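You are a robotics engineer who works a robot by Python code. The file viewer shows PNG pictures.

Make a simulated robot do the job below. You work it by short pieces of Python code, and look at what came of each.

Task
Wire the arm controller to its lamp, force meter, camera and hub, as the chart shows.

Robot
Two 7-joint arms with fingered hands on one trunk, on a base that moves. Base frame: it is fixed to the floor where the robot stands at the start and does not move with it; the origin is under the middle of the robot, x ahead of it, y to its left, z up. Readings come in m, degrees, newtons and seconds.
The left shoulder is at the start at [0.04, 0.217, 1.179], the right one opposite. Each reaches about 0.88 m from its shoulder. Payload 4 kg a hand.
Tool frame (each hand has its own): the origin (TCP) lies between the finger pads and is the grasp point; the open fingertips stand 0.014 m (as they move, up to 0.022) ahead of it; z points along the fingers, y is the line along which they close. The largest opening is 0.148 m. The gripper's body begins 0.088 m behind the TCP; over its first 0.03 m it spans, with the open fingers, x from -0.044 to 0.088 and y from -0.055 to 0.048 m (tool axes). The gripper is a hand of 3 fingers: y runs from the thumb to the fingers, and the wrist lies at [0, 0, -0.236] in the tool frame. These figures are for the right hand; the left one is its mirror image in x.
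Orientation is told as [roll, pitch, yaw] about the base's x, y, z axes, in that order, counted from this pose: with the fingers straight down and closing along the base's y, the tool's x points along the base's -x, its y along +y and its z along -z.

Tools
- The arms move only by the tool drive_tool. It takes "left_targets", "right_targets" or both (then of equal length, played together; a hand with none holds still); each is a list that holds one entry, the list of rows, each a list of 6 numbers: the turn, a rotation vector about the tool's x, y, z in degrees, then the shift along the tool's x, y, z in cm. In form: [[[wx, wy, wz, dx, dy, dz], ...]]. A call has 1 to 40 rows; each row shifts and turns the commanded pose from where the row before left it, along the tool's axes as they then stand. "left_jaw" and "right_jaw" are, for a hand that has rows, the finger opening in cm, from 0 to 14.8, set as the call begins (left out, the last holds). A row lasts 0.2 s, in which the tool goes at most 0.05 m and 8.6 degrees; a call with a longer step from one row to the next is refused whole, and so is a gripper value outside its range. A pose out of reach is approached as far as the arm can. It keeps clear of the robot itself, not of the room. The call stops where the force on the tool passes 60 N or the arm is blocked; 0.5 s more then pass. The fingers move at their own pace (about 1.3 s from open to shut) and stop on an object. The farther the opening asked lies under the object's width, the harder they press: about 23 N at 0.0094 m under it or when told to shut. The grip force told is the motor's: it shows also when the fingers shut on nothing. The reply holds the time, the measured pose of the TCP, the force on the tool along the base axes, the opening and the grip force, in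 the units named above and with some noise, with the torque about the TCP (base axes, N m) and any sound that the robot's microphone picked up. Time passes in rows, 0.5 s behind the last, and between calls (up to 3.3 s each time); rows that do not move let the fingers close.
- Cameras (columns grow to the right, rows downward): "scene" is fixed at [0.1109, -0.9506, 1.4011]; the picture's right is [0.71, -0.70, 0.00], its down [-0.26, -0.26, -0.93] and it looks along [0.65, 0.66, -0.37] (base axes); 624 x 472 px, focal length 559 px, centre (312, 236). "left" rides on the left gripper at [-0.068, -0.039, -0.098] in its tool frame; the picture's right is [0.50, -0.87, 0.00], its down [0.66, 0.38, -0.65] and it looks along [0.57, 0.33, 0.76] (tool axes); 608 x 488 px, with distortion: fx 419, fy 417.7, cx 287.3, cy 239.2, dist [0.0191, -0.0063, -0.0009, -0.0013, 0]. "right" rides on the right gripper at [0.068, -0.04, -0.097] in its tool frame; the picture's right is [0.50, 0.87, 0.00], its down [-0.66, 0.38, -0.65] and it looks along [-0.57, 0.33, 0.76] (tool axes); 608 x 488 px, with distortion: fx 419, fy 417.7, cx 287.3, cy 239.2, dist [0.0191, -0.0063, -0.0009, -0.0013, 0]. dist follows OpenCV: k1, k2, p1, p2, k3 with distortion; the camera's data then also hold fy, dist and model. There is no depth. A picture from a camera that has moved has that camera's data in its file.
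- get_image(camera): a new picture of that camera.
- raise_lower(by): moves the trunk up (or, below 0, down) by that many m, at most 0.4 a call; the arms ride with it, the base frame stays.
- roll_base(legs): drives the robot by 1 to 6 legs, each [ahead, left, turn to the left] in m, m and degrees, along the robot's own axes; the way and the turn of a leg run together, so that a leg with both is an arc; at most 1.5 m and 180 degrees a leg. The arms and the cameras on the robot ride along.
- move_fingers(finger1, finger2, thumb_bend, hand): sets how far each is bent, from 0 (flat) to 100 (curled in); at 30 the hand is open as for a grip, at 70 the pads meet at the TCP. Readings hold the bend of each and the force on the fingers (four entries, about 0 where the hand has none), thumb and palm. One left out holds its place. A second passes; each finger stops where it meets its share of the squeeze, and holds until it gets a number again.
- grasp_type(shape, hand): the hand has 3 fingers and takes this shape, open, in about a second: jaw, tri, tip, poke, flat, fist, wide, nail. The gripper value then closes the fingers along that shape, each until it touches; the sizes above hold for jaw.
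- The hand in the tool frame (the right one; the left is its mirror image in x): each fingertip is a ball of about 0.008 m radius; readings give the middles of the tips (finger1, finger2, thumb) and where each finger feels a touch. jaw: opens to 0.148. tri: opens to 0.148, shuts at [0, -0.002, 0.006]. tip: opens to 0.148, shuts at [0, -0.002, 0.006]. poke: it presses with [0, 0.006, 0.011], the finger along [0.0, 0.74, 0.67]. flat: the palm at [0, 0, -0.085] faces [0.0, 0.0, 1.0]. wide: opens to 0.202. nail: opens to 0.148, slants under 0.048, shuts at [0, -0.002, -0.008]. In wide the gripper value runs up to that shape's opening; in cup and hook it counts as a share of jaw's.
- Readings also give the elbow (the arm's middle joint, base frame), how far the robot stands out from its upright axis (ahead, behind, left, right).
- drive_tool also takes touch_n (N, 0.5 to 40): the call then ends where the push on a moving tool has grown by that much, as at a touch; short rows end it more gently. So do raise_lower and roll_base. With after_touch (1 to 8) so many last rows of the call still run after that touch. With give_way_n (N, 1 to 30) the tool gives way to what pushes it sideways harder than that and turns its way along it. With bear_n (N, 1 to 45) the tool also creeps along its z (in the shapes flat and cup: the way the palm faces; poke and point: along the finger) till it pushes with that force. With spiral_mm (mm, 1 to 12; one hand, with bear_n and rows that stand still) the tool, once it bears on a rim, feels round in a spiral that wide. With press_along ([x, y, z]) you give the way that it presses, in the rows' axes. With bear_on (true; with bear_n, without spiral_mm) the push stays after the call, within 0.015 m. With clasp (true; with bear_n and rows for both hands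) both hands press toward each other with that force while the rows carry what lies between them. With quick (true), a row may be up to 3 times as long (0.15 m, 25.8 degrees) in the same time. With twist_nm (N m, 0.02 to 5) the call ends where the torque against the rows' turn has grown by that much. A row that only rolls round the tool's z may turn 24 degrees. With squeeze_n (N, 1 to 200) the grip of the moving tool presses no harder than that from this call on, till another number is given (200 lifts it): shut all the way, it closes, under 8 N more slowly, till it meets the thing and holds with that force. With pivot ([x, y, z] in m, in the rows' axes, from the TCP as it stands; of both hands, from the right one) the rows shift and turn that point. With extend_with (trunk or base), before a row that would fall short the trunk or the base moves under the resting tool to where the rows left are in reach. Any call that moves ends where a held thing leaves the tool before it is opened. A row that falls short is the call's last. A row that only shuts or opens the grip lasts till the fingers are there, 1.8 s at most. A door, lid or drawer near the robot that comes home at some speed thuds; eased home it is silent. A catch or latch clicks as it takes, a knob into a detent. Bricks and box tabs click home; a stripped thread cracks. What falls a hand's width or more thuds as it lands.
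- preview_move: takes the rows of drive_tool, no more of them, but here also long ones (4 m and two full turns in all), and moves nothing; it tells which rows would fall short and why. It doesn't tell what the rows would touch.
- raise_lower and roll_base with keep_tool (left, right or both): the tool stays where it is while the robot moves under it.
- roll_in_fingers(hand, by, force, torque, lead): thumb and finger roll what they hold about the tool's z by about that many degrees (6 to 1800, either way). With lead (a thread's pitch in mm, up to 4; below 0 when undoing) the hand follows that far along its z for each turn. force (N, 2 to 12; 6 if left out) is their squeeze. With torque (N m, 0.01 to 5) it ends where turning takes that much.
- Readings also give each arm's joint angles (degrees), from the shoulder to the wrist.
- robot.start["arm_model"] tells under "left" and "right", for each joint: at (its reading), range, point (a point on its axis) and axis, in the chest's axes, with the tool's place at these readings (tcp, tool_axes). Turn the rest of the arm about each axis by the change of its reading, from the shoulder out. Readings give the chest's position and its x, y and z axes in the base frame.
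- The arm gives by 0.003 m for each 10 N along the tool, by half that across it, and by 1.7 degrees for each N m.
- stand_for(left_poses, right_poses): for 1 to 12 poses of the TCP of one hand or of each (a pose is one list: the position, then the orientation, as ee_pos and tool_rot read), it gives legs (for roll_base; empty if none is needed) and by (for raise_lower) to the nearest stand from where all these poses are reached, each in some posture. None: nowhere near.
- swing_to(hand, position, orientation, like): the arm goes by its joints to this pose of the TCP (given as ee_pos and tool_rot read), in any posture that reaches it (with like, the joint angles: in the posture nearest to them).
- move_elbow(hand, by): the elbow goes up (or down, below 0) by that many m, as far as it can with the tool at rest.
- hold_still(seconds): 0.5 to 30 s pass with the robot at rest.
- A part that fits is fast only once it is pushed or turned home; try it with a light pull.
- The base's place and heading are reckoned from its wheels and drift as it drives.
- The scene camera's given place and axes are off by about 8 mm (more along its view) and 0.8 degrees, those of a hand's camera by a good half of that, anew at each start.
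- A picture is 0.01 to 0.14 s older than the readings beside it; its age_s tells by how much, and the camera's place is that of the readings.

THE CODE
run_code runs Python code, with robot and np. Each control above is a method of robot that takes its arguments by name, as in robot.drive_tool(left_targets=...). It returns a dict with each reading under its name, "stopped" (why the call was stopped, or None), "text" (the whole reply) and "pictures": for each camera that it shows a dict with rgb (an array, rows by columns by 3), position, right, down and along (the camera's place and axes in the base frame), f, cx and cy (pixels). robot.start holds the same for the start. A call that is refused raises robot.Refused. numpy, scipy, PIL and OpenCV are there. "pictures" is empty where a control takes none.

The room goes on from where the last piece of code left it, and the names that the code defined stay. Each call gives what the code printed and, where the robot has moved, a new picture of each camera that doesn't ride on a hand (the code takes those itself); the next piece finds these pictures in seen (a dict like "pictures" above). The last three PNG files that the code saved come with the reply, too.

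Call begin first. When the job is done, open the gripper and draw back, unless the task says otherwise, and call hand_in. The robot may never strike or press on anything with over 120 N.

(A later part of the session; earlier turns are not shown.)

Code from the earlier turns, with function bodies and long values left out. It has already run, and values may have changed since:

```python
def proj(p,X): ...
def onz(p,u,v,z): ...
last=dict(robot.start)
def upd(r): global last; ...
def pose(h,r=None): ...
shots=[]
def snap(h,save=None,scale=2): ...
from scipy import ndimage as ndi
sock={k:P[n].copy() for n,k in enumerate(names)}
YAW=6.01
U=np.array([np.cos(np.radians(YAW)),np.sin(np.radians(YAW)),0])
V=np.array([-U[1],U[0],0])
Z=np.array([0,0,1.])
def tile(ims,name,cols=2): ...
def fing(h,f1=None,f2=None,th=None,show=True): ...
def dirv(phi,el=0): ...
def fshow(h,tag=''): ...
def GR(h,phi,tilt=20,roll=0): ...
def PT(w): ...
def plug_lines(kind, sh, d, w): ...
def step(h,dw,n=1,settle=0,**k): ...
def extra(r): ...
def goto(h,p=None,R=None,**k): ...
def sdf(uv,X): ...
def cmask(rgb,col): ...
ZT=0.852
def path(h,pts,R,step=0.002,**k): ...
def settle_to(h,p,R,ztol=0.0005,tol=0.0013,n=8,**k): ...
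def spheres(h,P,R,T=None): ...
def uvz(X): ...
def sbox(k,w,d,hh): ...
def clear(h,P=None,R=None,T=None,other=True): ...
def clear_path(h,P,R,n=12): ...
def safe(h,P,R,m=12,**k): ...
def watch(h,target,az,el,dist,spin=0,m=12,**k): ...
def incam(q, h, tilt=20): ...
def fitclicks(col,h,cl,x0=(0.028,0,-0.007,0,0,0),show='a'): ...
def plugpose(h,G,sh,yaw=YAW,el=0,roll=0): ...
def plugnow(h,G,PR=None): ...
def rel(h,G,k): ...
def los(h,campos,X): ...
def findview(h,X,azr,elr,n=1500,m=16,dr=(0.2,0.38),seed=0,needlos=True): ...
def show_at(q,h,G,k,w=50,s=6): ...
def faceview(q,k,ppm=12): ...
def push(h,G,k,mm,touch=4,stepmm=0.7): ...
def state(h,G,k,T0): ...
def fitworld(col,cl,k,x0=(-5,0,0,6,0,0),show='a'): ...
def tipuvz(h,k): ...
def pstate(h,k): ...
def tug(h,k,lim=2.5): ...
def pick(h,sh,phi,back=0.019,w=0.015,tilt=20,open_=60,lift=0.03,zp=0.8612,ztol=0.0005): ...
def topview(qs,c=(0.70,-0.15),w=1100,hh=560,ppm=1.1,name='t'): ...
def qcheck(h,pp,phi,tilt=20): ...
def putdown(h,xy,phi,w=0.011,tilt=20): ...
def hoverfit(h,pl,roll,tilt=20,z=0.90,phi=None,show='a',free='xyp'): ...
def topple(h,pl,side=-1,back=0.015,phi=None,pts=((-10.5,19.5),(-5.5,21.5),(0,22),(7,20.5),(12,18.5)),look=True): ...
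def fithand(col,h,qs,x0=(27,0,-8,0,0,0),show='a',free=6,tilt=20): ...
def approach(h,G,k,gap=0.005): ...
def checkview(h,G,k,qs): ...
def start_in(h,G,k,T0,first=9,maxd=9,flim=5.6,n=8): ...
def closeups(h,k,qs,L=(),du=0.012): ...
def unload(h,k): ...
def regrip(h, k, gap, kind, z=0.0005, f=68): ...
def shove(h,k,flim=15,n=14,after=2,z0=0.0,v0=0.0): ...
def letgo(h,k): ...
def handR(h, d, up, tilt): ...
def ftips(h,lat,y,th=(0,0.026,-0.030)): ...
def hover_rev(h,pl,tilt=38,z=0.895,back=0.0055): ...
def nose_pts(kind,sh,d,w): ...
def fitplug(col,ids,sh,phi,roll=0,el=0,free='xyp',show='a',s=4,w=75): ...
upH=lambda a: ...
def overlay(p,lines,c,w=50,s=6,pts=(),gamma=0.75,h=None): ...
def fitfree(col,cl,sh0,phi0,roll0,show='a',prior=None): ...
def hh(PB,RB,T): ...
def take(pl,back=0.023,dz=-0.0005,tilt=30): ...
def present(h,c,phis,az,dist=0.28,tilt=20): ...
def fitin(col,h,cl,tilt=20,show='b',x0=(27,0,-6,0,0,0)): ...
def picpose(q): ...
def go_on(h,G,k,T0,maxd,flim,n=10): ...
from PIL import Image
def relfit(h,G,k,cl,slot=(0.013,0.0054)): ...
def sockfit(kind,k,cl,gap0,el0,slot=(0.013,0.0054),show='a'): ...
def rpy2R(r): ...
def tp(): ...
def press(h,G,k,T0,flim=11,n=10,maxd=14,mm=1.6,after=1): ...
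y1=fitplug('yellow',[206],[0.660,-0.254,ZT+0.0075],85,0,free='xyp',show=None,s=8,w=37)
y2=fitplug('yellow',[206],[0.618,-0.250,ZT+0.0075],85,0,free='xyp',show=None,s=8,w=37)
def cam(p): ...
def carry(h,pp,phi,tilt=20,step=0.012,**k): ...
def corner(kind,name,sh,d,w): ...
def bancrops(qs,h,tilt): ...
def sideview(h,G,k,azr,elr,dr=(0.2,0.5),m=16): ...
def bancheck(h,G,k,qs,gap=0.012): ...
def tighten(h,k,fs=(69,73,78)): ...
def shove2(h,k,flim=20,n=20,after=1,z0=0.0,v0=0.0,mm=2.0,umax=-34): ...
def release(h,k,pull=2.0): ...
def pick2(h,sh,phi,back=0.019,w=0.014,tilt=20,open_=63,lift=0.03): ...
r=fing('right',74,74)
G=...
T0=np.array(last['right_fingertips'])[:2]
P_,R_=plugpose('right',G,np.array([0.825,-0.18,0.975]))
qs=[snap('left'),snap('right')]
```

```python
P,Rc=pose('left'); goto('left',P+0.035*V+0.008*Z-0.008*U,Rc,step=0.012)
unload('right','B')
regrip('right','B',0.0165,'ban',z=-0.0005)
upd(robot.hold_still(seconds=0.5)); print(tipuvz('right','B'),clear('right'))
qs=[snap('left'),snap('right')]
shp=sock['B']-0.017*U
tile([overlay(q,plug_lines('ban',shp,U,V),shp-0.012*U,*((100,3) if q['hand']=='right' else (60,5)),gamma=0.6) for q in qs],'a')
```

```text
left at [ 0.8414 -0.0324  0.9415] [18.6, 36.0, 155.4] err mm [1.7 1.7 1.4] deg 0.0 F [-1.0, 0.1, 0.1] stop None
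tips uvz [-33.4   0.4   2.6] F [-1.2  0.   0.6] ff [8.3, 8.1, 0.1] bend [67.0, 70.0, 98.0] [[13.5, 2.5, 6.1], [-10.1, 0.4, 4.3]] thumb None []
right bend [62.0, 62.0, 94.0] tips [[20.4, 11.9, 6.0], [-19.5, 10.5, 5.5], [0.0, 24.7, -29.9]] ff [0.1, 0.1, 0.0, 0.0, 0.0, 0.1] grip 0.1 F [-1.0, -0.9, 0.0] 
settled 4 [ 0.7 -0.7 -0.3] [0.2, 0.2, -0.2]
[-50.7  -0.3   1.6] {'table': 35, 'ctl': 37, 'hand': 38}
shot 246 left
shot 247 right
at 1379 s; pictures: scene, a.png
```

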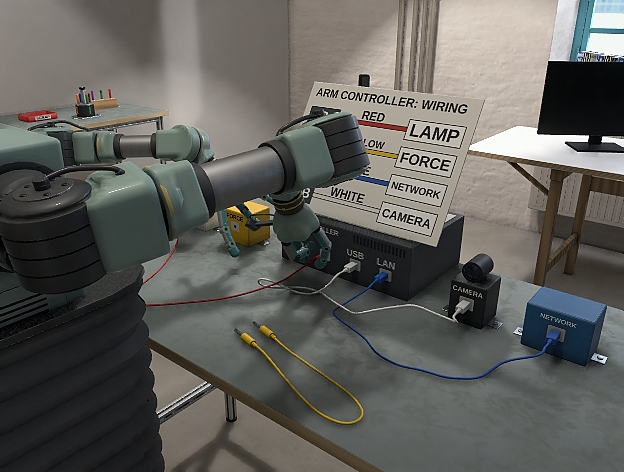

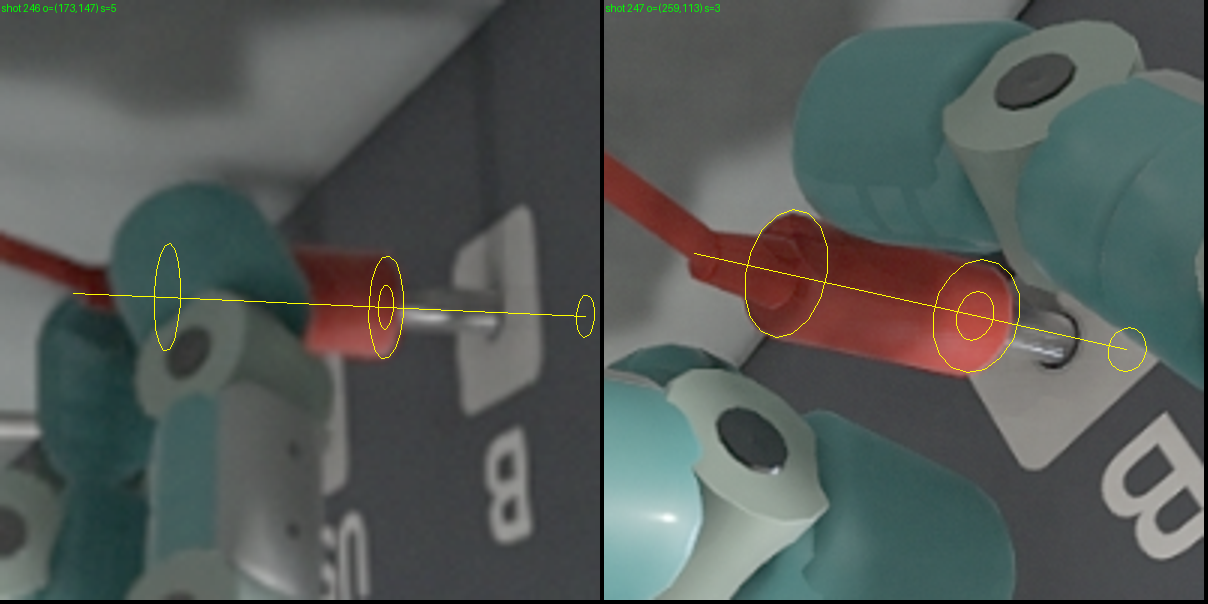

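```python
step('right',0.001*U,n=1)
tighten('right','B',fs=(69,73,78))
sn=shove2('right','B',flim=17,z0=0.0,v0=0.0,n=24,after=4,umax=-33)
qs=[snap('left'),snap('right')]
tile([overlay(q,plug_lines('ban',sock['B'],U,V),sock['B']-0.015*U,*((100,3) if q['hand']=='right' else (60,5)),gamma=0.6) for q in qs],'a'); print(clear('right'))
```

```text
tips uvz [-55.1  -0.1  -0.1] F [2.2 0.8 0.3] ff [3.9, 3.3, 0.0] bend [69.0, 69.0, 98.0] [[7.9, 5.3, 6.3], [-8.9, 5.3, 5.6]] thumb None []
tips uvz [-56.2  -0.3  -0.1] F [0.1 0.7 0.1] ff [4.2, 3.5, 0.0] bend [69.0, 69.0, 97.0] [[7.5, 4.0, 5.7], [-9.7, 3.5, 5.7]] thumb None []
tips uvz [-55.7   0.1  -0.6] F [2.3 0.9 1. ] ff [7.8, 7.1, 0.0] bend [71.0, 69.0, 98.0] [[6.4, 2.9, 5.6], [-9.9, 2.8, 5.3]] thumb None []
tips uvz [-54.7  -1.1   2.3] F [-0.6  0.5  0.8] ff [8.3, 7.5, 0.1] bend [71.0, 69.0, 96.0] [[5.7, 3.2, 3.8], [-10.6, 1.6, 4.1]] thumb None []
tips uvz [-55.8   0.1   1.6] F [2.7 0.4 0.6] ff [7.6, 7.0, 0.0] bend [71.0, 70.0, 98.0] [[7.0, 0.9, 3.8], [-9.5, 1.4, 3.4]] thumb None []
tips uvz [-54.7   0.4   1.4] F [ 0.5  0.5 -0.1] ff [7.8, 7.1, 0.0] bend [71.0, 70.0, 98.0] [[7.2, 0.0, 2.4], [-8.9, 0.1, 3.8]] thumb None []
tips uvz [-54.8  -0.6   0.2] F [-2.3  0.4  0.2] ff [8.1, 7.4, 0.1] bend [72.0, 71.0, 96.0] [[7.4, -0.7, 2.1], [-8.8, -0.9, 4.3]] thumb None []
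tips uvz [-54.9   0.5   0.7] F [-3.4  0.7  0.4] ff [8.3, 7.6, 0.0] bend [72.0, 71.0, 98.0] [[7.1, -2.1, 2.9], [-8.4, -2.0, 3.0]] thumb None []
tips uvz [-53.5  -0.6   0. ] F [-5.  -0.1  1. ] ff [8.4, 8.0, 0.0] bend [72.0, 71.0, 98.0] [[6.7, -2.7, 2.1], [-10.2, -2.8, 3.2]] thumb None []
tips uvz [-51.9   0.7   1. ] F [-4.1  0.1  0. ] ff [8.3, 8.0, 0.0] bend [72.0, 71.0, 96.0] [[6.7, -2.7, 2.1], [-9.1, -3.4, 2.8]] thumb None []
tips uvz [-50.3  -0.   -0.4] F [-5.5  0.5  1.1] ff [8.7, 8.2, 0.0] bend [72.0, 71.0, 98.0] [[6.7, -2.7, 2.1], [-9.6, -2.5, 3.4]] thumb None []
tips uvz [-51.1  -0.3  -0.1] F [-7.7  0.3  2.2] ff [9.6, 8.8, 0.0] bend [73.0, 72.0, 96.0] [[6.7, -4.2, 1.6], [-9.4, -4.1, 2.2]] thumb None []
tips uvz [-50.8  -0.6   1. ] F [-8.9  0.3  2. ] ff [9.7, 9.0, 0.0] bend [73.0, 72.0, 98.0] [[6.1, -4.8, 0.4], [-9.3, -4.8, 1.7]] thumb None []
tips uvz [-50.8  -0.5  -0.3] F [-10.4  -0.4   2.5] ff [9.8, 9.7, 0.0] bend [73.0, 72.0, 96.0] [[7.1, -5.8, 1.1], [-10.4, -6.1, 1.7]] thumb None []
tips uvz [-50.    0.4   0.9] F [-11.7  -0.    2.8] ff [10.1, 10.1, 0.0] bend [73.0, 72.0, 98.0] [[6.4, -6.7, 1.2], [-10.4, -6.8, 1.3]] thumb None []
tips uvz [-48.4   1.2   0.7] F [-13.1  -0.3   2.7] ff [10.7, 11.1, 0.1] bend [74.0, 72.0, 96.0] [[6.8, -7.7, 0.2], [-10.3, -6.5, 1.8]] thumb None []
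tips uvz [-47.3   1.2   0.7] F [-14.2  -0.1   2.8] ff [11.2, 11.6, 0.0] bend [74.0, 73.0, 99.0] [[6.8, -7.7, 0.2], [-9.1, -8.2, 1.5]] thumb None []
tips uvz [-48.2   0.1   0.2] F [-15.3  -0.2   4.3] ff [12.2, 12.4, 0.1] bend [74.0, 73.0, 97.0] [[6.5, -9.1, 0.4], [-10.3, -8.6, 0.6]] thumb None []
tips uvz [-45.3   0.4  -0.1] F [-16.5  -0.1   3.8] ff [12.8, 12.7, 0.0] bend [74.0, 73.0, 99.0] [[8.2, -9.2, -1.0], [-10.3, -8.6, 0.6]] thumb None []
tips uvz [-45.    1.    1.2] F [-14.3  -0.5   2.9] ff [11.5, 11.8, 0.1] bend [74.0, 73.0, 97.0] [[8.2, -9.2, -1.0], [-10.2, -10.9, -0.4]] thumb None []
tips uvz [-42.9   0.9   1. ] F [-14.3   0.    3.1] ff [12.3, 12.4, 0.0] bend [74.0, 73.0, 98.0] [[8.2, -9.2, -1.0], [-10.2, -10.9, -0.4]] thumb None []
tips uvz [-40.9   0.2   1.9] F [-14.4   1.    4. ] ff [13.1, 12.0, 0.1] bend [74.0, 73.0, 97.0] [[8.2, -9.2, -1.0], [-10.2, -10.9, -0.4]] thumb None []
tips uvz [-40.3  -0.4  -0.1] F [-17.3   0.3   5.4] ff [14.3, 14.2, 0.1] bend [74.0, 73.0, 99.0] [[6.2, -11.1, -0.8], [-10.2, -10.9, -0.4]] thumb None []
snapped None
shot 248 left
shot 249 right
{'ctl': 7, 'hand': 28, 'table': 33}
at 1414 s; pictures: scene, a.png
```

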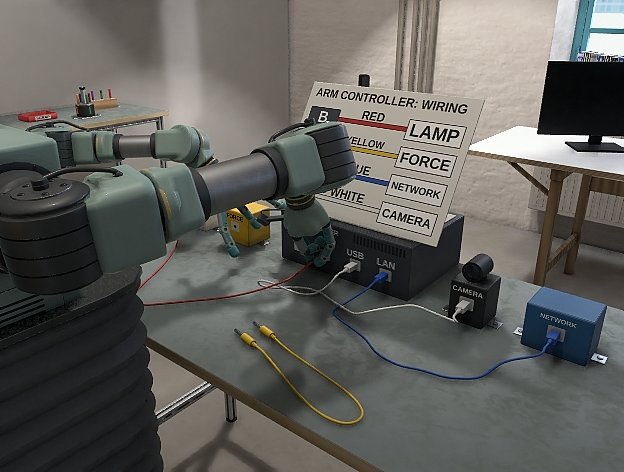

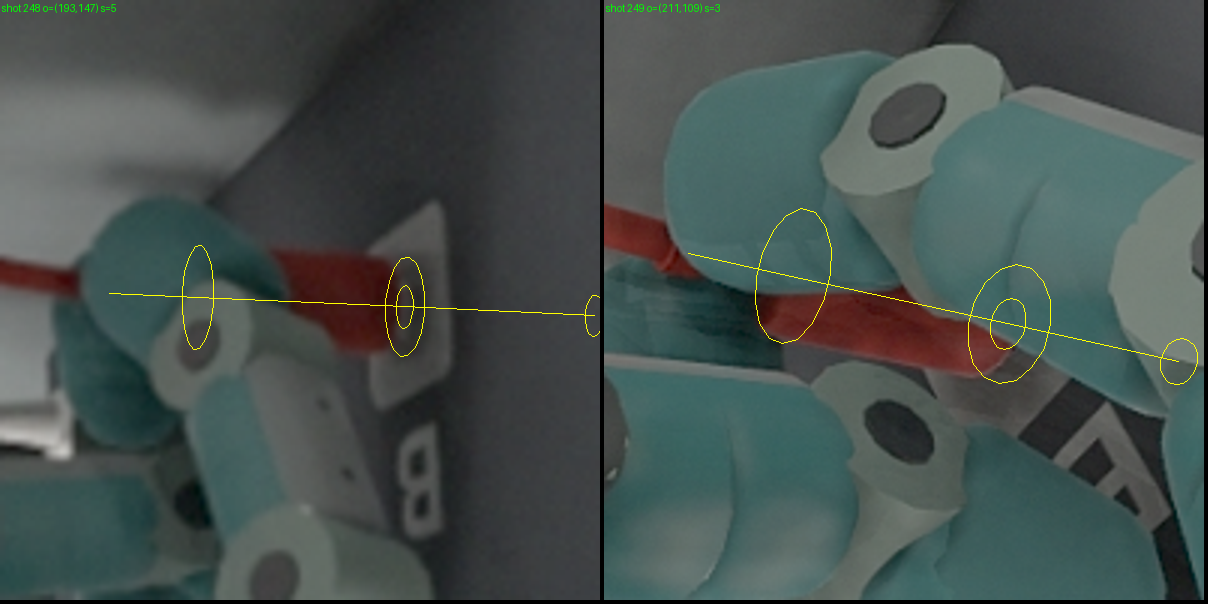

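```python
def shove3(h,k,flim=20,n=20,after=3,mm=1.8,umax=-33):
    snapped=None; F=pstate(h,k)
    for i in range(n):
        fw=mm if abs(F[2])<2.5 and abs(F[1])<2.5 else 0
        r=step(h,U*fw/1000+V*np.clip(F[1]*0.3,-0.8,0.8)/1000+Z*np.clip(F[2]*0.3,-0.9,0.9)/1000,n=3,touch_n=8)
        if extra(r): print(extra(r))
        hd='heard' in r['text']; F=pstate(h,k); hd=hd or 'heard' in last['text']
        if hd and snapped is None: snapped=i
        T=np.array(last[h+'_fingertips'])
        if abs(T[0,0]-T[1,0])>0.0205: print('fingers spread'); break
        if last[h+'_finger forces'][2]>1: print('thumb touches'); break
        if F[0]<-flim or (snapped is not None and i>=snapped+after) or tipuvz(h,k)[0]>umax: break
    print('snapped',snapped); return snapped
sn=shove3('right','B',flim=19,n=8,after=2)
qs=[snap('left'),snap('right')]
tile([overlay(q,plug_lines('ban',sock['B'],U,V),sock['B']-0.015*U,*((100,3) if q['hand']=='right' else (60,5)),gamma=0.6) for q in qs],'a'); print(clear('right'))
```

```text
tips uvz [-40.3  -0.3  -0.1] F [-16.6  -0.    5. ] ff [14.4, 14.3, 0.1] bend [74.0, 73.0, 97.0] [[6.2, -11.1, -0.8], [-10.2, -10.9, -0.4]] thumb None []
tips uvz [-39.3  -0.9   0.6] F [-15.5   0.5   4.4] ff [14.0, 13.6, 0.0] bend [74.0, 73.0, 96.0] [[5.8, -10.4, -0.5], [-10.2, -10.9, -0.4]] thumb None []
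['heard: snap']
tips uvz [-36.2  -0.6   0. ] F [-12.1   0.3   2.5] ff [12.1, 12.1, 0.0] bend [74.0, 73.0, 99.0] [[5.8, -10.4, -0.5], [-9.9, -9.4, 1.4]] thumb None []
tips uvz [-35.   -0.4   2.5] F [-12.2   0.4   1. ] ff [11.3, 11.4, 0.1] bend [74.0, 73.0, 97.0] [[6.7, -8.6, -0.5], [-9.9, -9.4, 1.4]] thumb None []
tips uvz [-35.2  -0.1   2.3] F [-14.3   0.2   0.9] ff [12.0, 11.8, 0.0] bend [74.0, 73.0, 99.0] [[7.4, -9.8, -0.3], [-9.9, -9.4, 1.4]] thumb None []
snapped 1
shot 250 left
shot 251 right
{'ctl': 4, 'hand': 28, 'table': 35}
at 1420 s; pictures: scene, a.png
```

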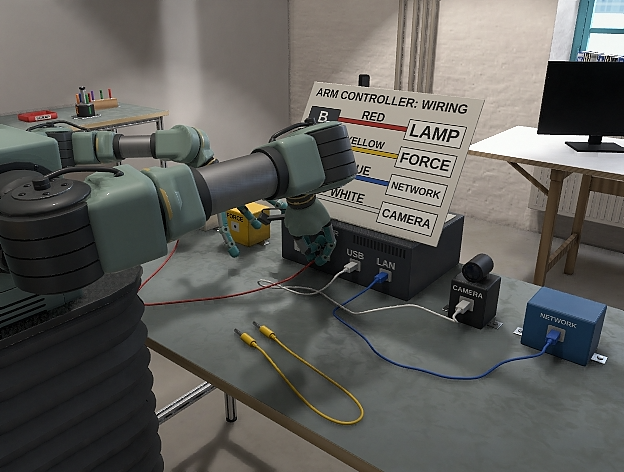

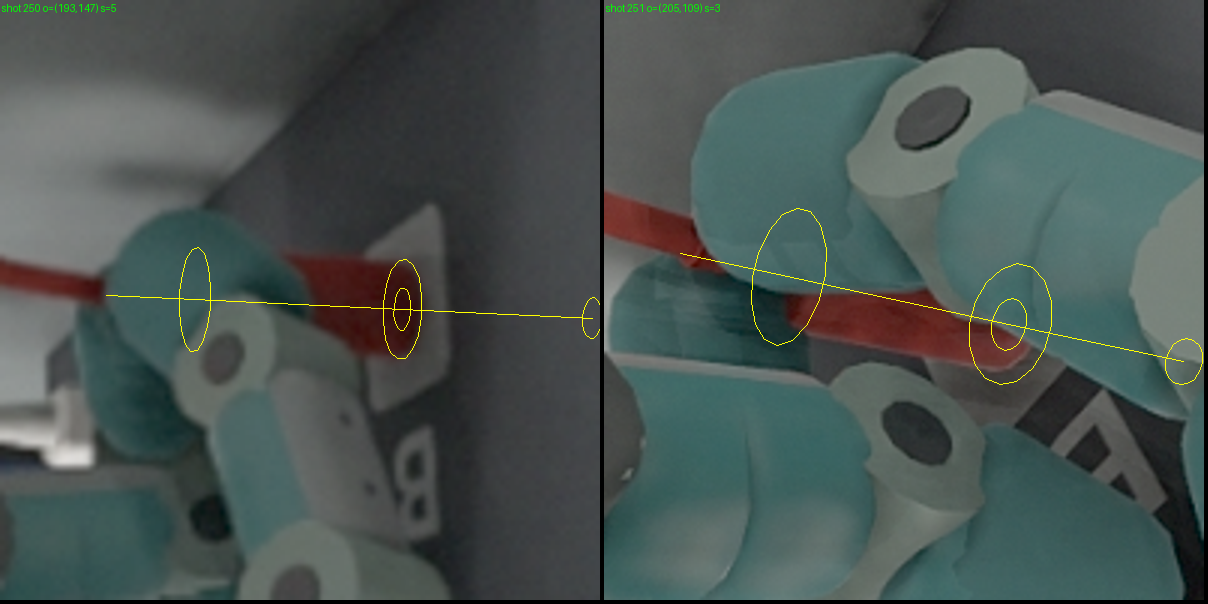

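```python
sn=shove3('right','B',flim=16.5,n=2,after=2,mm=1.5)
release('right','B'); upd(robot.hold_still(seconds=0.5))
qs=[snap('left'),snap('right')]
tile([overlay(q,[],sock['B']-0.012*U,*((75,4) if q['hand']=='right' else (43,7)),gamma=0.6) for q in qs],'a')
```

```text
tips uvz [-35.2  -0.1   2.4] F [-14.2   0.4   0.7] ff [11.8, 11.7, 0.0] bend [74.0, 73.0, 98.0] [[7.4, -9.8, -0.3], [-9.9, -9.4, 1.4]] thumb None []
tips uvz [-36.    0.9   1.5] F [-16.6   0.7   0.8] ff [12.7, 13.0, 0.0] bend [74.0, 73.0, 96.0] [[7.1, -10.8, -0.9], [-8.9, -8.3, 0.2]] thumb None []
snapped None
tips uvz [-36.7   1.2   0.9] F [-14.9  -0.3   2.3] ff [12.0, 13.0, 0.1] bend [74.0, 73.0, 96.0] [[7.1, -10.8, -0.9], [-8.9, -9.6, 0.9]] thumb None []
tips uvz [-35.7   0.3   0.3] F [-10.7   0.    2.2] ff [11.3, 11.4, 0.0] bend [74.0, 73.0, 97.0] [[6.4, -9.4, 0.6], [-9.4, -7.7, 0.3]] thumb None []
tips uvz [-36.1   1.4   2.3] F [-8.   0.6  1.4] ff [10.7, 10.4, 0.0] bend [73.0, 72.0, 99.0] [[7.0, -6.5, -0.4], [-8.5, -7.8, 2.2]] thumb None []
tips uvz [-35.   -0.    1.8] F [-5.7  0.8  1. ] ff [10.3, 9.7, 0.0] bend [73.0, 72.0, 98.0] [[6.5, -5.6, 0.5], [-8.5, -4.2, 2.3]] thumb None []
tips uvz [-36.7   0.8   0.7] F [-4.1  0.6  1.5] ff [9.7, 8.9, 0.0] bend [73.0, 72.0, 97.0] [[6.9, -4.8, 1.3], [-8.7, -3.8, 3.4]] thumb None []
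tips uvz [-36.6   1.3   2.2] F [-1.2  1.6  1.2] ff [9.8, 7.6, 0.1] bend [72.0, 71.0, 99.0] [[6.7, -3.4, 2.5], [-8.6, -1.3, 3.0]] thumb None []
tips uvz [-37.2   1.    2.4] F [0.6 1.8 1.2] ff [9.5, 6.9, 0.0] bend [72.0, 71.0, 98.0] [[7.2, -0.8, 3.0], [-8.0, -0.6, 2.5]] thumb None []
tips uvz [-35.8  -0.5   2.3] F [2.9 1.5 1.5] ff [9.1, 6.2, 0.0] bend [71.0, 71.0, 97.0] [[7.3, 0.5, 3.2], [-9.3, 1.5, 3.9]] thumb None []
right bend [61.0, 61.0, 97.0] tips [[21.7, 12.4, 5.9], [-21.4, 11.8, 5.8], [-0.4, 24.6, -30.7]] ff [0.1, 0.0, 0.0, 0.0, 0.1, 0.0] grip 0.1 F [0.2, 0.0, 0.3] 
right at [ 0.8445 -0.1774  0.9602] [20.4, 0.1, -84.0] err mm [-0.3  0.1  0.3] deg 0.1 F [0.3, 0.7, 0.0] stop None
shot 252 left
shot 253 right
at 1438 s; pictures: scene, a.png
```

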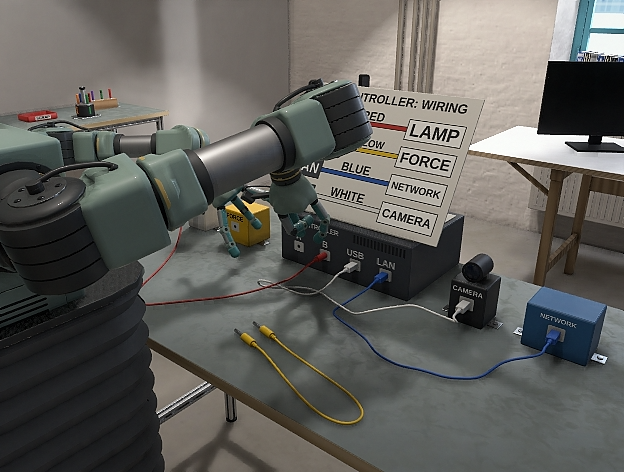

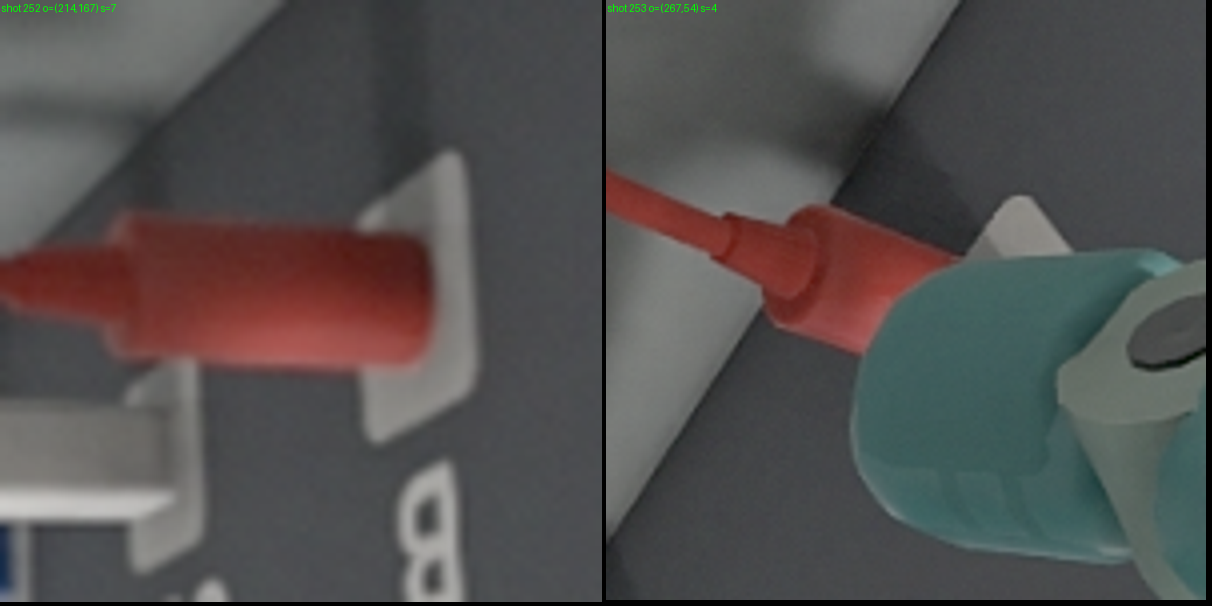

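```python
P,Rc=pose('left'); safe('left',P+0.05*V+0.08*Z-0.04*U,Rc,step=0.02,m=8)
safe('left',np.array([0.70,0.14,1.08]),rpy2R([0,0,135])); print(last['left_joint angles'])
print(qcheck('right',y1['sh']-0.02*y1['d'],84),qcheck('right',y2['sh']-0.02*y2['d'],84),qcheck('right',sock['FORCE']-0.03*U,YAW))
carry('right',[0.76,-0.22,1.0],30,20,step=0.02)
carry('right',[0.67,-0.28,0.96],84,20,step=0.02)
y1=hoverfit('right',y1,0,tilt=20,z=0.90); print(last['right_joint angles'],clear('right'))
Image.fromarray(shots[-1]['rgb']).resize((1216,976),Image.LANCZOS).save('b.png')
```

```text
Traceback (most recent call last):
  File "code165", line 1, in <module>
    P,Rc=pose('left'); safe('left',P+0.05*V+0.08*Z-0.04*U,Rc,step=0.02,m=8)
                       ~~~~^^^^^^^^^^^^^^^^^^^^^^^^^^^^^^^^^^^^^^^^^^^^^^^^
  File "code47", line 39, in safe
    if min(c.values())<m: raise Short(f'clearance {c}')
                          ^^^^^^^^^^^^^^^^^^^^^^^^^^^^^
Short: clearance {'force': 4, 'hand': 24, 'ctl': 49}
at 1438 s; pictures: none, as the robot has not moved
```

```python
print(clear('left'))
carry('right',[0.76,-0.24,1.0],20,20,step=0.02)
P,Rc=pose('left'); print(clear_path('left',P+0.07*Z-0.04*U-0.01*V,Rc))
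safe('left',P+0.07*Z-0.04*U-0.01*V,Rc,step=0.015,m=min(8,min(clear('left').values())-1))
safe('left',np.array([0.70,0.14,1.08]),rpy2R([0,0,135])); print(last['left_joint angles'])
print(qcheck('right',y1['sh']-0.02*y1['d'],84),qcheck('right',y2['sh']-0.02*y2['d'],84),qcheck('right',sock['FORCE']-0.03*U,YAW))
carry('right',[0.67,-0.28,0.96],84,20,step=0.02)
y1=hoverfit('right',y1,0,tilt=20,z=0.90); print(last['right_joint angles'],clear('right'))
Image.fromarray(shots[-1]['rgb']).resize((1216,976),Image.LANCZOS).save('b.png')
```

```text
{'force': 11, 'hand': 21, 'ctl': 42}
right at [ 0.7512 -0.2445  1.004 ] [19.7, -0.3, -69.9] err mm [ 0.5 -1.1  1.2] deg 0.44 F [-0.2, -0.3, 0.4] stop None
   q [113.5, 35.3, -112.4, 116.3, 106.7, -78.1, 90.0] ff [0.0, 0.0]
{'force': 13, 'ctl': 47, 'chart': 49}
left at [ 0.8024 -0.0476  1.0112] [18.4, 35.9, 155.4] err mm [-1.3  1.1  0.3] deg 0.1 F [0.5, -0.3, -0.8] stop None
left at [0.7011 0.1402 1.0811] [-0.1, 0.0, 134.7] err mm [1.1 0.2 1.1] deg 0.32 F [-0.5, 0.9, -0.2] stop None
[112.0, 44.4, -98.0, 95.9, 145.5, -117.6, -50.8]
(array([ 74.,  54., -89., 123., 101., -77.,  12.]), np.float64(0.0)) (array([ 73.,  55., -90., 131.,  96., -78.,  20.]), np.float64(0.0)) (array([ 83., -20., -90.,  40.,  89., -83.,  87.]), np.float64(0.299))
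right at [ 0.6696 -0.2909  0.9608] [20.1, -0.2, -5.6] err mm [ 0.6 -1.  -2. ] deg 0.46 F [-0.8, 0.4, 0.6] stop None
   q [99.9, 54.1, -101.9, 123.5, 116.9, -75.1, 10.6] ff [0.0, 0.0]
shot 254 right
yellow sh [ 0.6575 -0.2601  0.8595] phi,el,roll [83.2  0.   0. ] score -0.22
[91.9, 52.5, -103.5, 125.6, 104.4, -70.0, 14.7] {'table': 41, 'ctl': 215, 'chart': 240}
at 1450 s; pictures: scene, a.png, b.png
```

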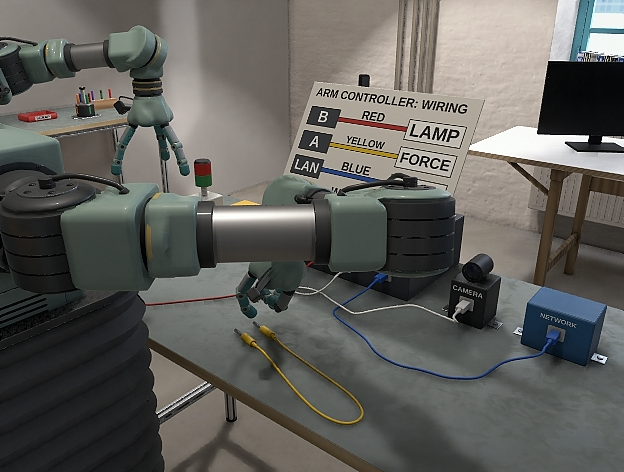

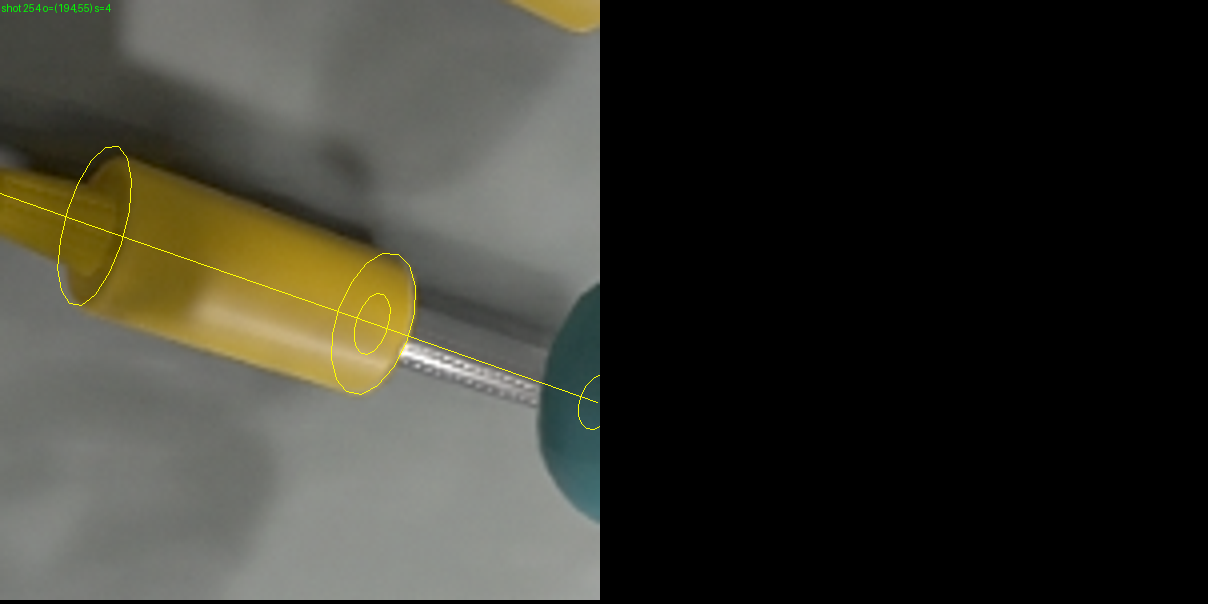

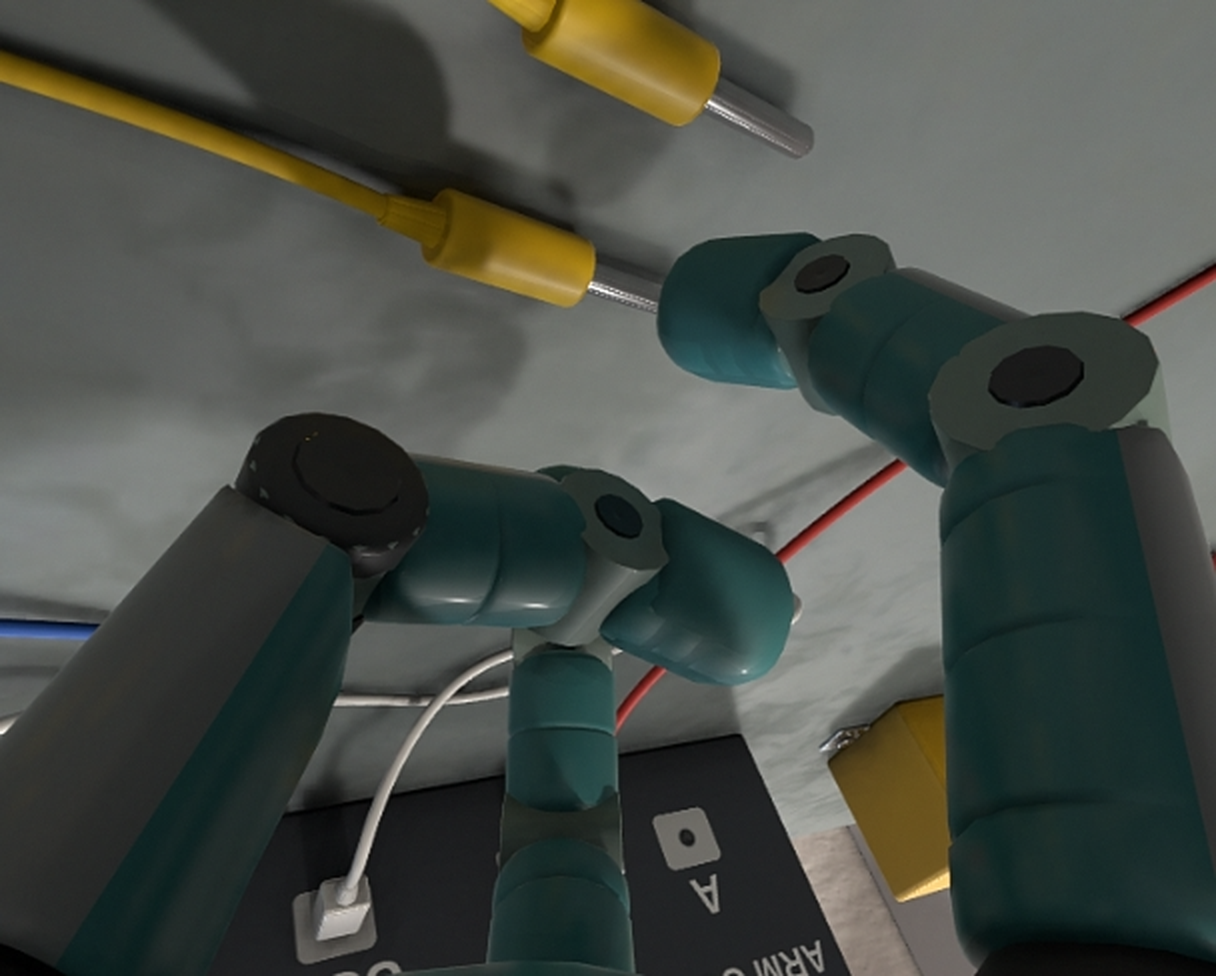

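```python
pick2('right',y1['sh'],y1['phi'],back=0.0195,tilt=20)
if min(last['right_finger forces'][:2])<6: fing('right',74,74)
carry('right',[0.70,-0.25,0.97],75,20)
qs=present('right',[0.74,-0.22,0.98],(75,40,6),-100,0.28,tilt=20)
bancrops(qs,'right',20)
```

```text
settled 1 [ 0.7  0.5 -0.1] [0.4, -0.5, 0.2]
touch [0.8613 0.8606] [-0.4, -0.24, 0.62] True
right bend [66.0, 66.0, 97.0] tips [[12.9, 7.5, 5.8], [-12.8, 8.4, 6.0], [-0.2, 24.3, -30.2]] ff [1.4, 2.8, 0.1, 0.0, 0.1, 0.1] grip 2.3 F [1.0, -0.2, 1.6] 
right bend [68.0, 68.0, 98.0] tips [[12.1, 3.8, 5.1], [-11.8, 3.7, 4.4], [0.1, 25.8, -30.1]] ff [7.7, 7.4, 0.0, 0.1, 0.1, 0.0] grip 7.5 F [0.0, -0.1, 2.0] 
[[0.0068, 0.0027, 0.0068], [-0.0058, 0.0032, 0.0055], None] [[ 0.6432 -0.2824  0.861 ]
 [ 0.6668 -0.2857  0.8616]]
right at [ 0.6532 -0.2893  0.8929] [20.0, 0.1, -6.5] err mm [-1.3 -0.1 -1.6] deg 0.33 F [0.8, 0.3, 0.7] stop None
 1461.5 [68.0, 68.0, 99.0] [[12.1, 3.8, 5.1], [-12.4, 2.9, 4.9], [0.1, 25.8, -30.1]] [6.8, 6.6, 0.1, 0.0, 0.0, 0.1]
[[0.0073, 0.0027, 0.0053], [-0.006, 0.0025, 0.0062], None]
right at [ 0.698  -0.2584  0.9734] [20.3, 0.2, -15.2] err mm [0.6 1.2 0.6] deg 0.41 F [0.7, -0.2, 0.0] stop None
   q [100.8, 48.1, -101.2, 119.3, 115.0, -74.8, 22.8] ff [6.7, 6.3]
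right at [ 0.7385 -0.2305  0.9819] [19.9, 0.1, -15.1] err mm [ 0.9 -1.4 -1.1] deg 0.17 F [0.1, 0.1, 0.5] stop None
left at [ 0.7727 -0.0729  1.0427] [12.9, 20.7, 112.4] err mm [-1.5 -0.5  1. ] deg 0.26 F [-0.3, -0.4, -0.3] stop None
shot 255 left
shot 256 left
shot 257 left
shot 258 right
 1473.5 [68.0, 69.0, 97.0] [[12.1, 3.8, 5.1], [-11.0, 3.3, 5.0], [0.2, 26.7, -29.8]] [6.5, 6.1, 0.1, 0.0, 0.0, 0.1]
at 1474 s; pictures: scene, a.png
```

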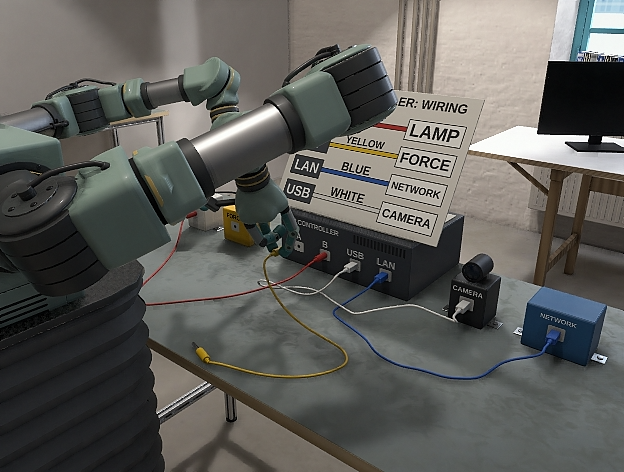

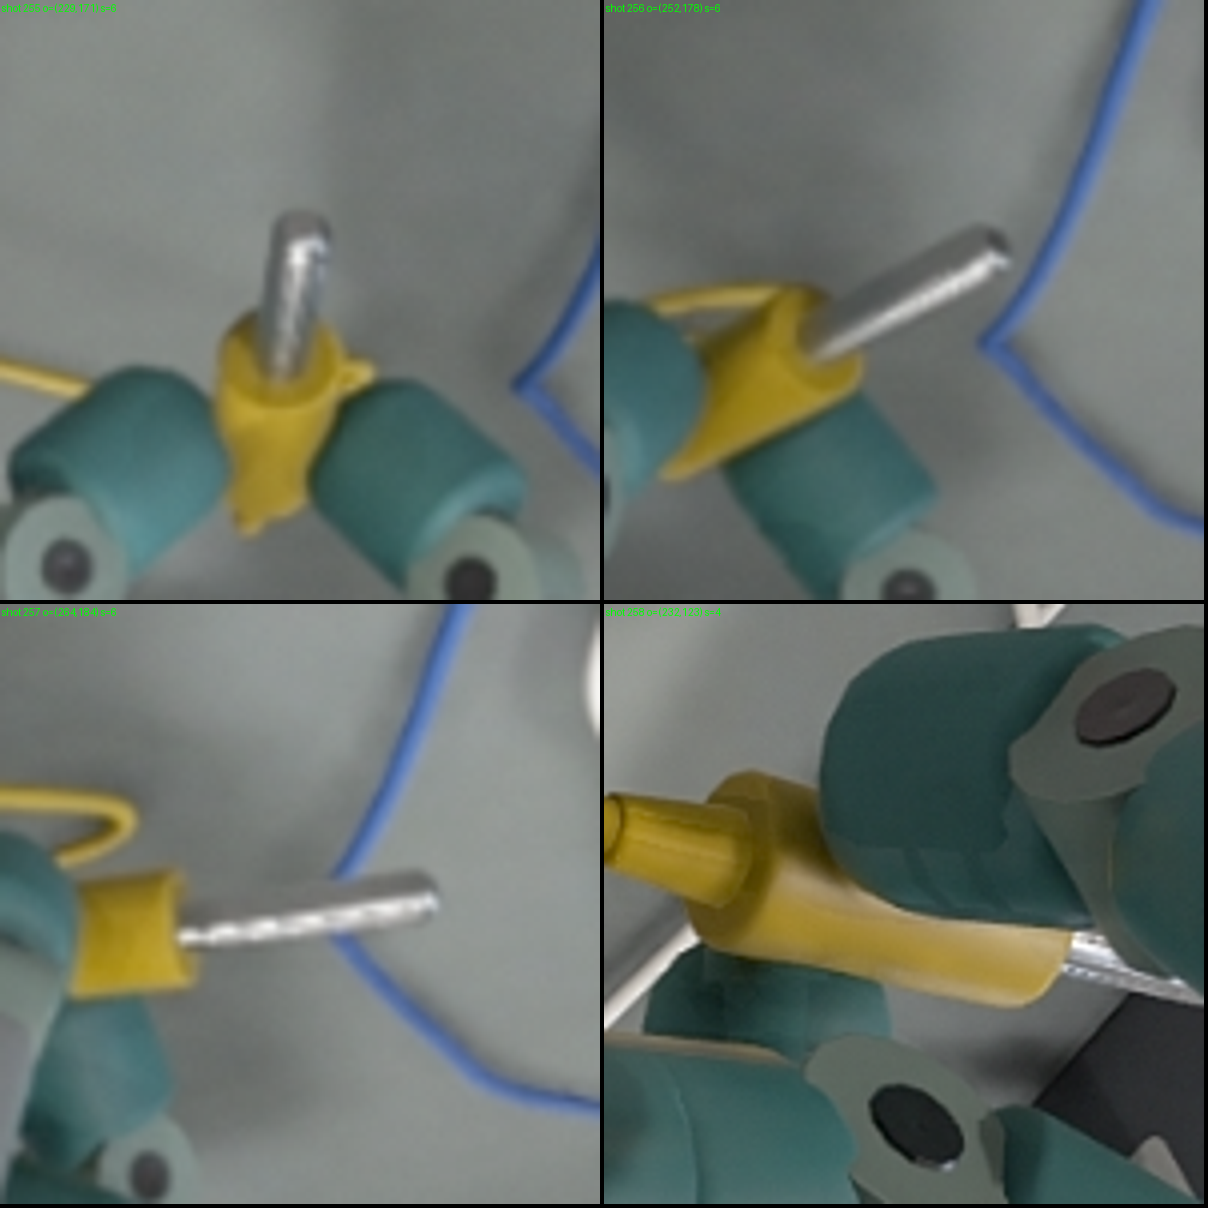

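```python
G=fitin('yellow','right',{255:{'sh':(281,361),'ball':(301,237)},256:{'sh':(212,342),'ball':(379,255)},257:{'sh':(185,325),'ball':(413,292)},258:{'rear':(128,254)}},tilt=20,show=None)
q3=snap('scene'); ql=snap('left'); qr=snap('right')
topview([q3,ql,qr],c=(0.66,-0.25),w=700,hh=360,ppm=1.3,name='a')
```

```text
in hand [24.2  1.1 -6.3 -0.4 -1.7 -0. ] +- [ 0.6  0.5  0.5  0.9  0.9 30. ] offs [-0.9 -0.7  0.1 -0.8 -0.5  1.1 -0.1  0.3] rms 0.4
shot 259 scene
shot 260 left
shot 261 right
centre (0.66, -0.25) right=-y, up=+x
at 1475 s; pictures: a.png
```

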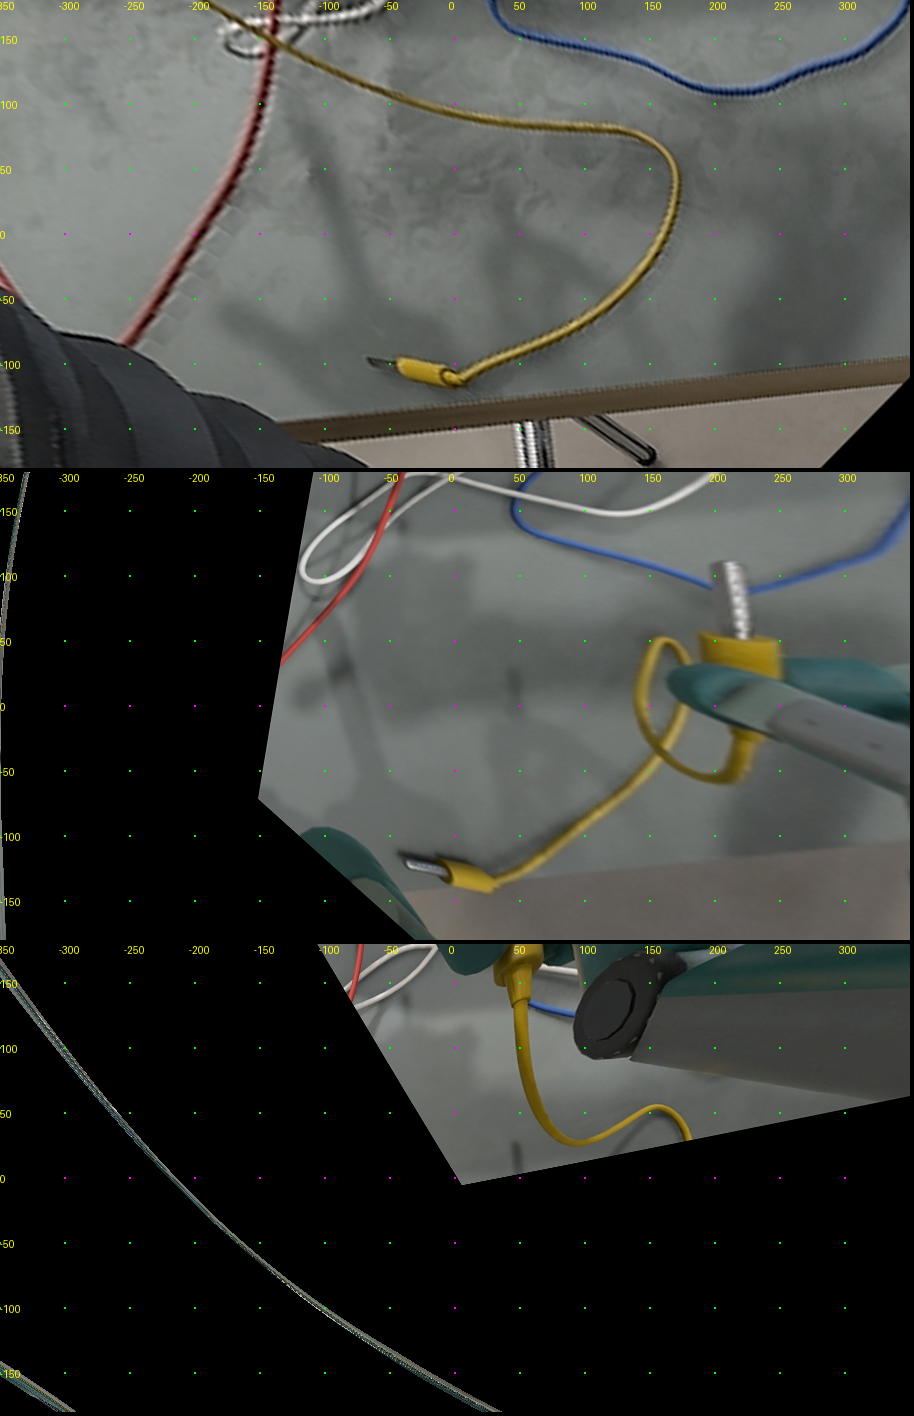

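```python
y2=fitplug('yellow',[260],[0.537,-0.247,ZT+0.007],78,0,free='xyp',show='a',s=8,w=37)
def track():
    global y2
    q=dict(robot.get_image(camera='left')['pictures']['left']); c=cam(260); u,v=proj(c,y2['sh']-0.015*y2['d']); u,v=int(u),int(v)
    a=q['rgb'][v-22:v+22,u-22:u+22].astype(float); m=((a[...,0]+a[...,1])/2-a[...,2])>45
    m=ndi.binary_opening(m,np.ones((6,6))); cy,cx=ndi.center_of_mass(m)
    return onz(c,u-22+cx,v-22+cy,ZT+0.007),m.sum()
p0,n0=track(); print(p0,n0)
for i in range(12):
    step('right',0.005*dirv(-15)-0.002*Z,n=2)
    p,n=track(); print(i,pose('right')[0].round(3),((p-p0)*1000).round(1)[:2],n)
    if (p-p0)@U<-0.002: break
```

```text
yellow sh [ 0.537  -0.2368  0.859 ] phi,el,roll [78.9  0.   0. ] score -0.205
[ 0.5317 -0.2574  0.859 ] 324
0 [ 0.734 -0.222  0.981] [-1.2  0.1] 347
1 [ 0.739 -0.223  0.979] [-2.1  0.5] 333
at 1477 s; pictures: scene, a.png
```

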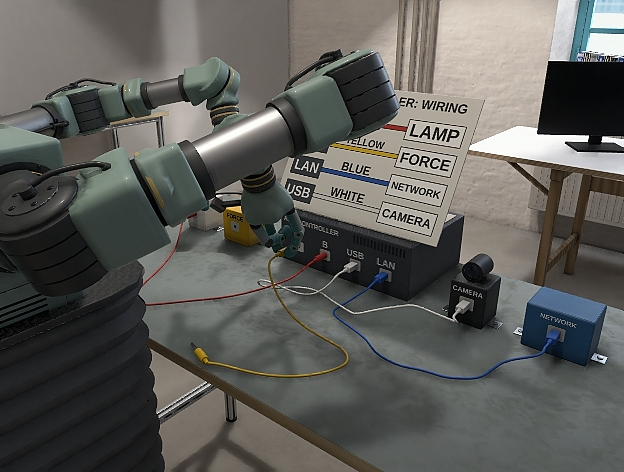

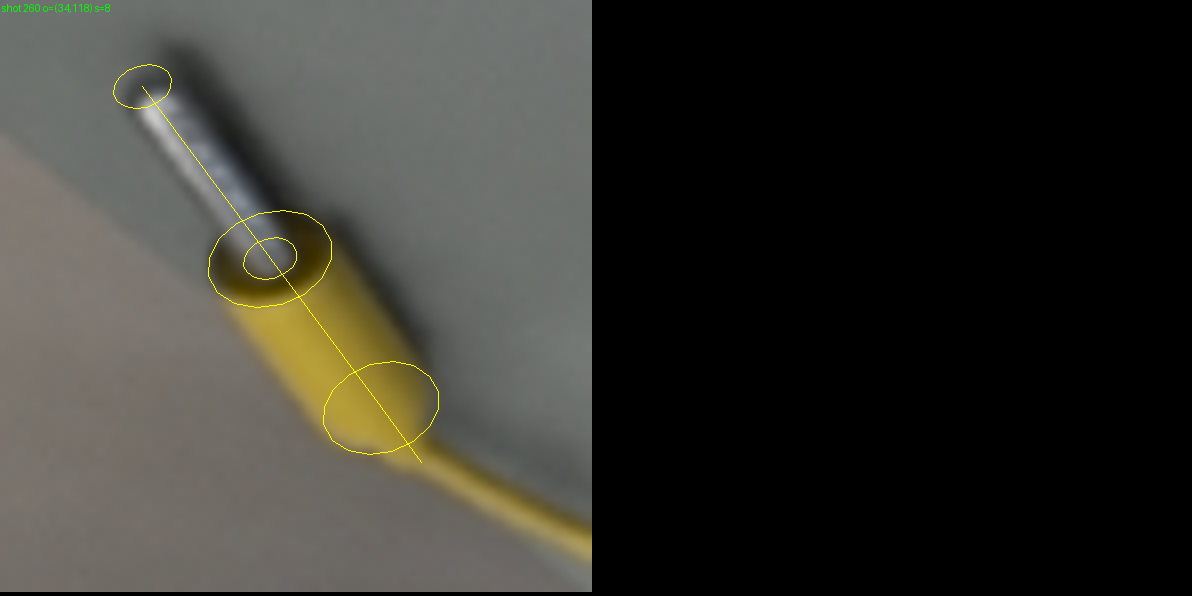

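```python
def blob(q,c,near=None):
    a=q['rgb'].astype(float); m=((a[...,0]+a[...,1])/2-a[...,2])>45
    m=ndi.binary_opening(m,np.ones((7,7))); lab,n=ndi.label(m); out=[]
    for j in range(1,n+1):
        cy,cx=ndi.center_of_mass(lab==j); X_=onz(c,cx,cy,ZT+0.007)
        if X_[0]<0.66 and -0.34<X_[1]<-0.15 and (lab==j).sum()>120: out.append(X_)
    return out[0] if out else None
def track():
    r=robot.get_image(camera='left'); return blob(r['pictures']['left'],cam(260))
E0=onz(cam(260),34+0/8,118+135/8,ZT); E1=onz(cam(260),34+205/8,118+290/8,ZT); print('edge',E0,E1)
inw=lambda p:round(float((p-(E0+E1)/2)@U*1000),1)
for i in (255,256,257,260): p=blob(shots[i],cam(i)); print(i,p,inw(p) if p is not None else None)
p=track(); print('now',p,inw(p)); prev=inw(p)
pp=pose('right')[0]+pose('right')[1]@PT(0.013)
bad=0
for phi in range(14,80,8):
    Rq=GR('right',phi,20); goto('right',pp-Rq@PT(0.013),Rq,quiet=True,ang=5)
    p=track(); print(last['time'],phi,p.round(4),inw(p))
    if inw(p)<prev-0.8: break
    prev=max(prev,inw(p))
```

```text
edge [ 0.5138 -0.2201  0.852 ] [ 0.5177 -0.25    0.852 ]
255 [ 0.5505 -0.261   0.859 ] 31.8
256 [ 0.5442 -0.2595  0.859 ] 25.7
257 [ 0.5345 -0.2579  0.859 ] 16.2
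260 [ 0.5317 -0.2573  0.859 ] 13.6
now [ 0.5296 -0.257   0.859 ] 11.5
1477.7 14 [ 0.529  -0.2567  0.859 ] 10.9
1478.7 22 [ 0.5287 -0.2562  0.859 ] 10.6
at 1479 s; pictures: scene
```

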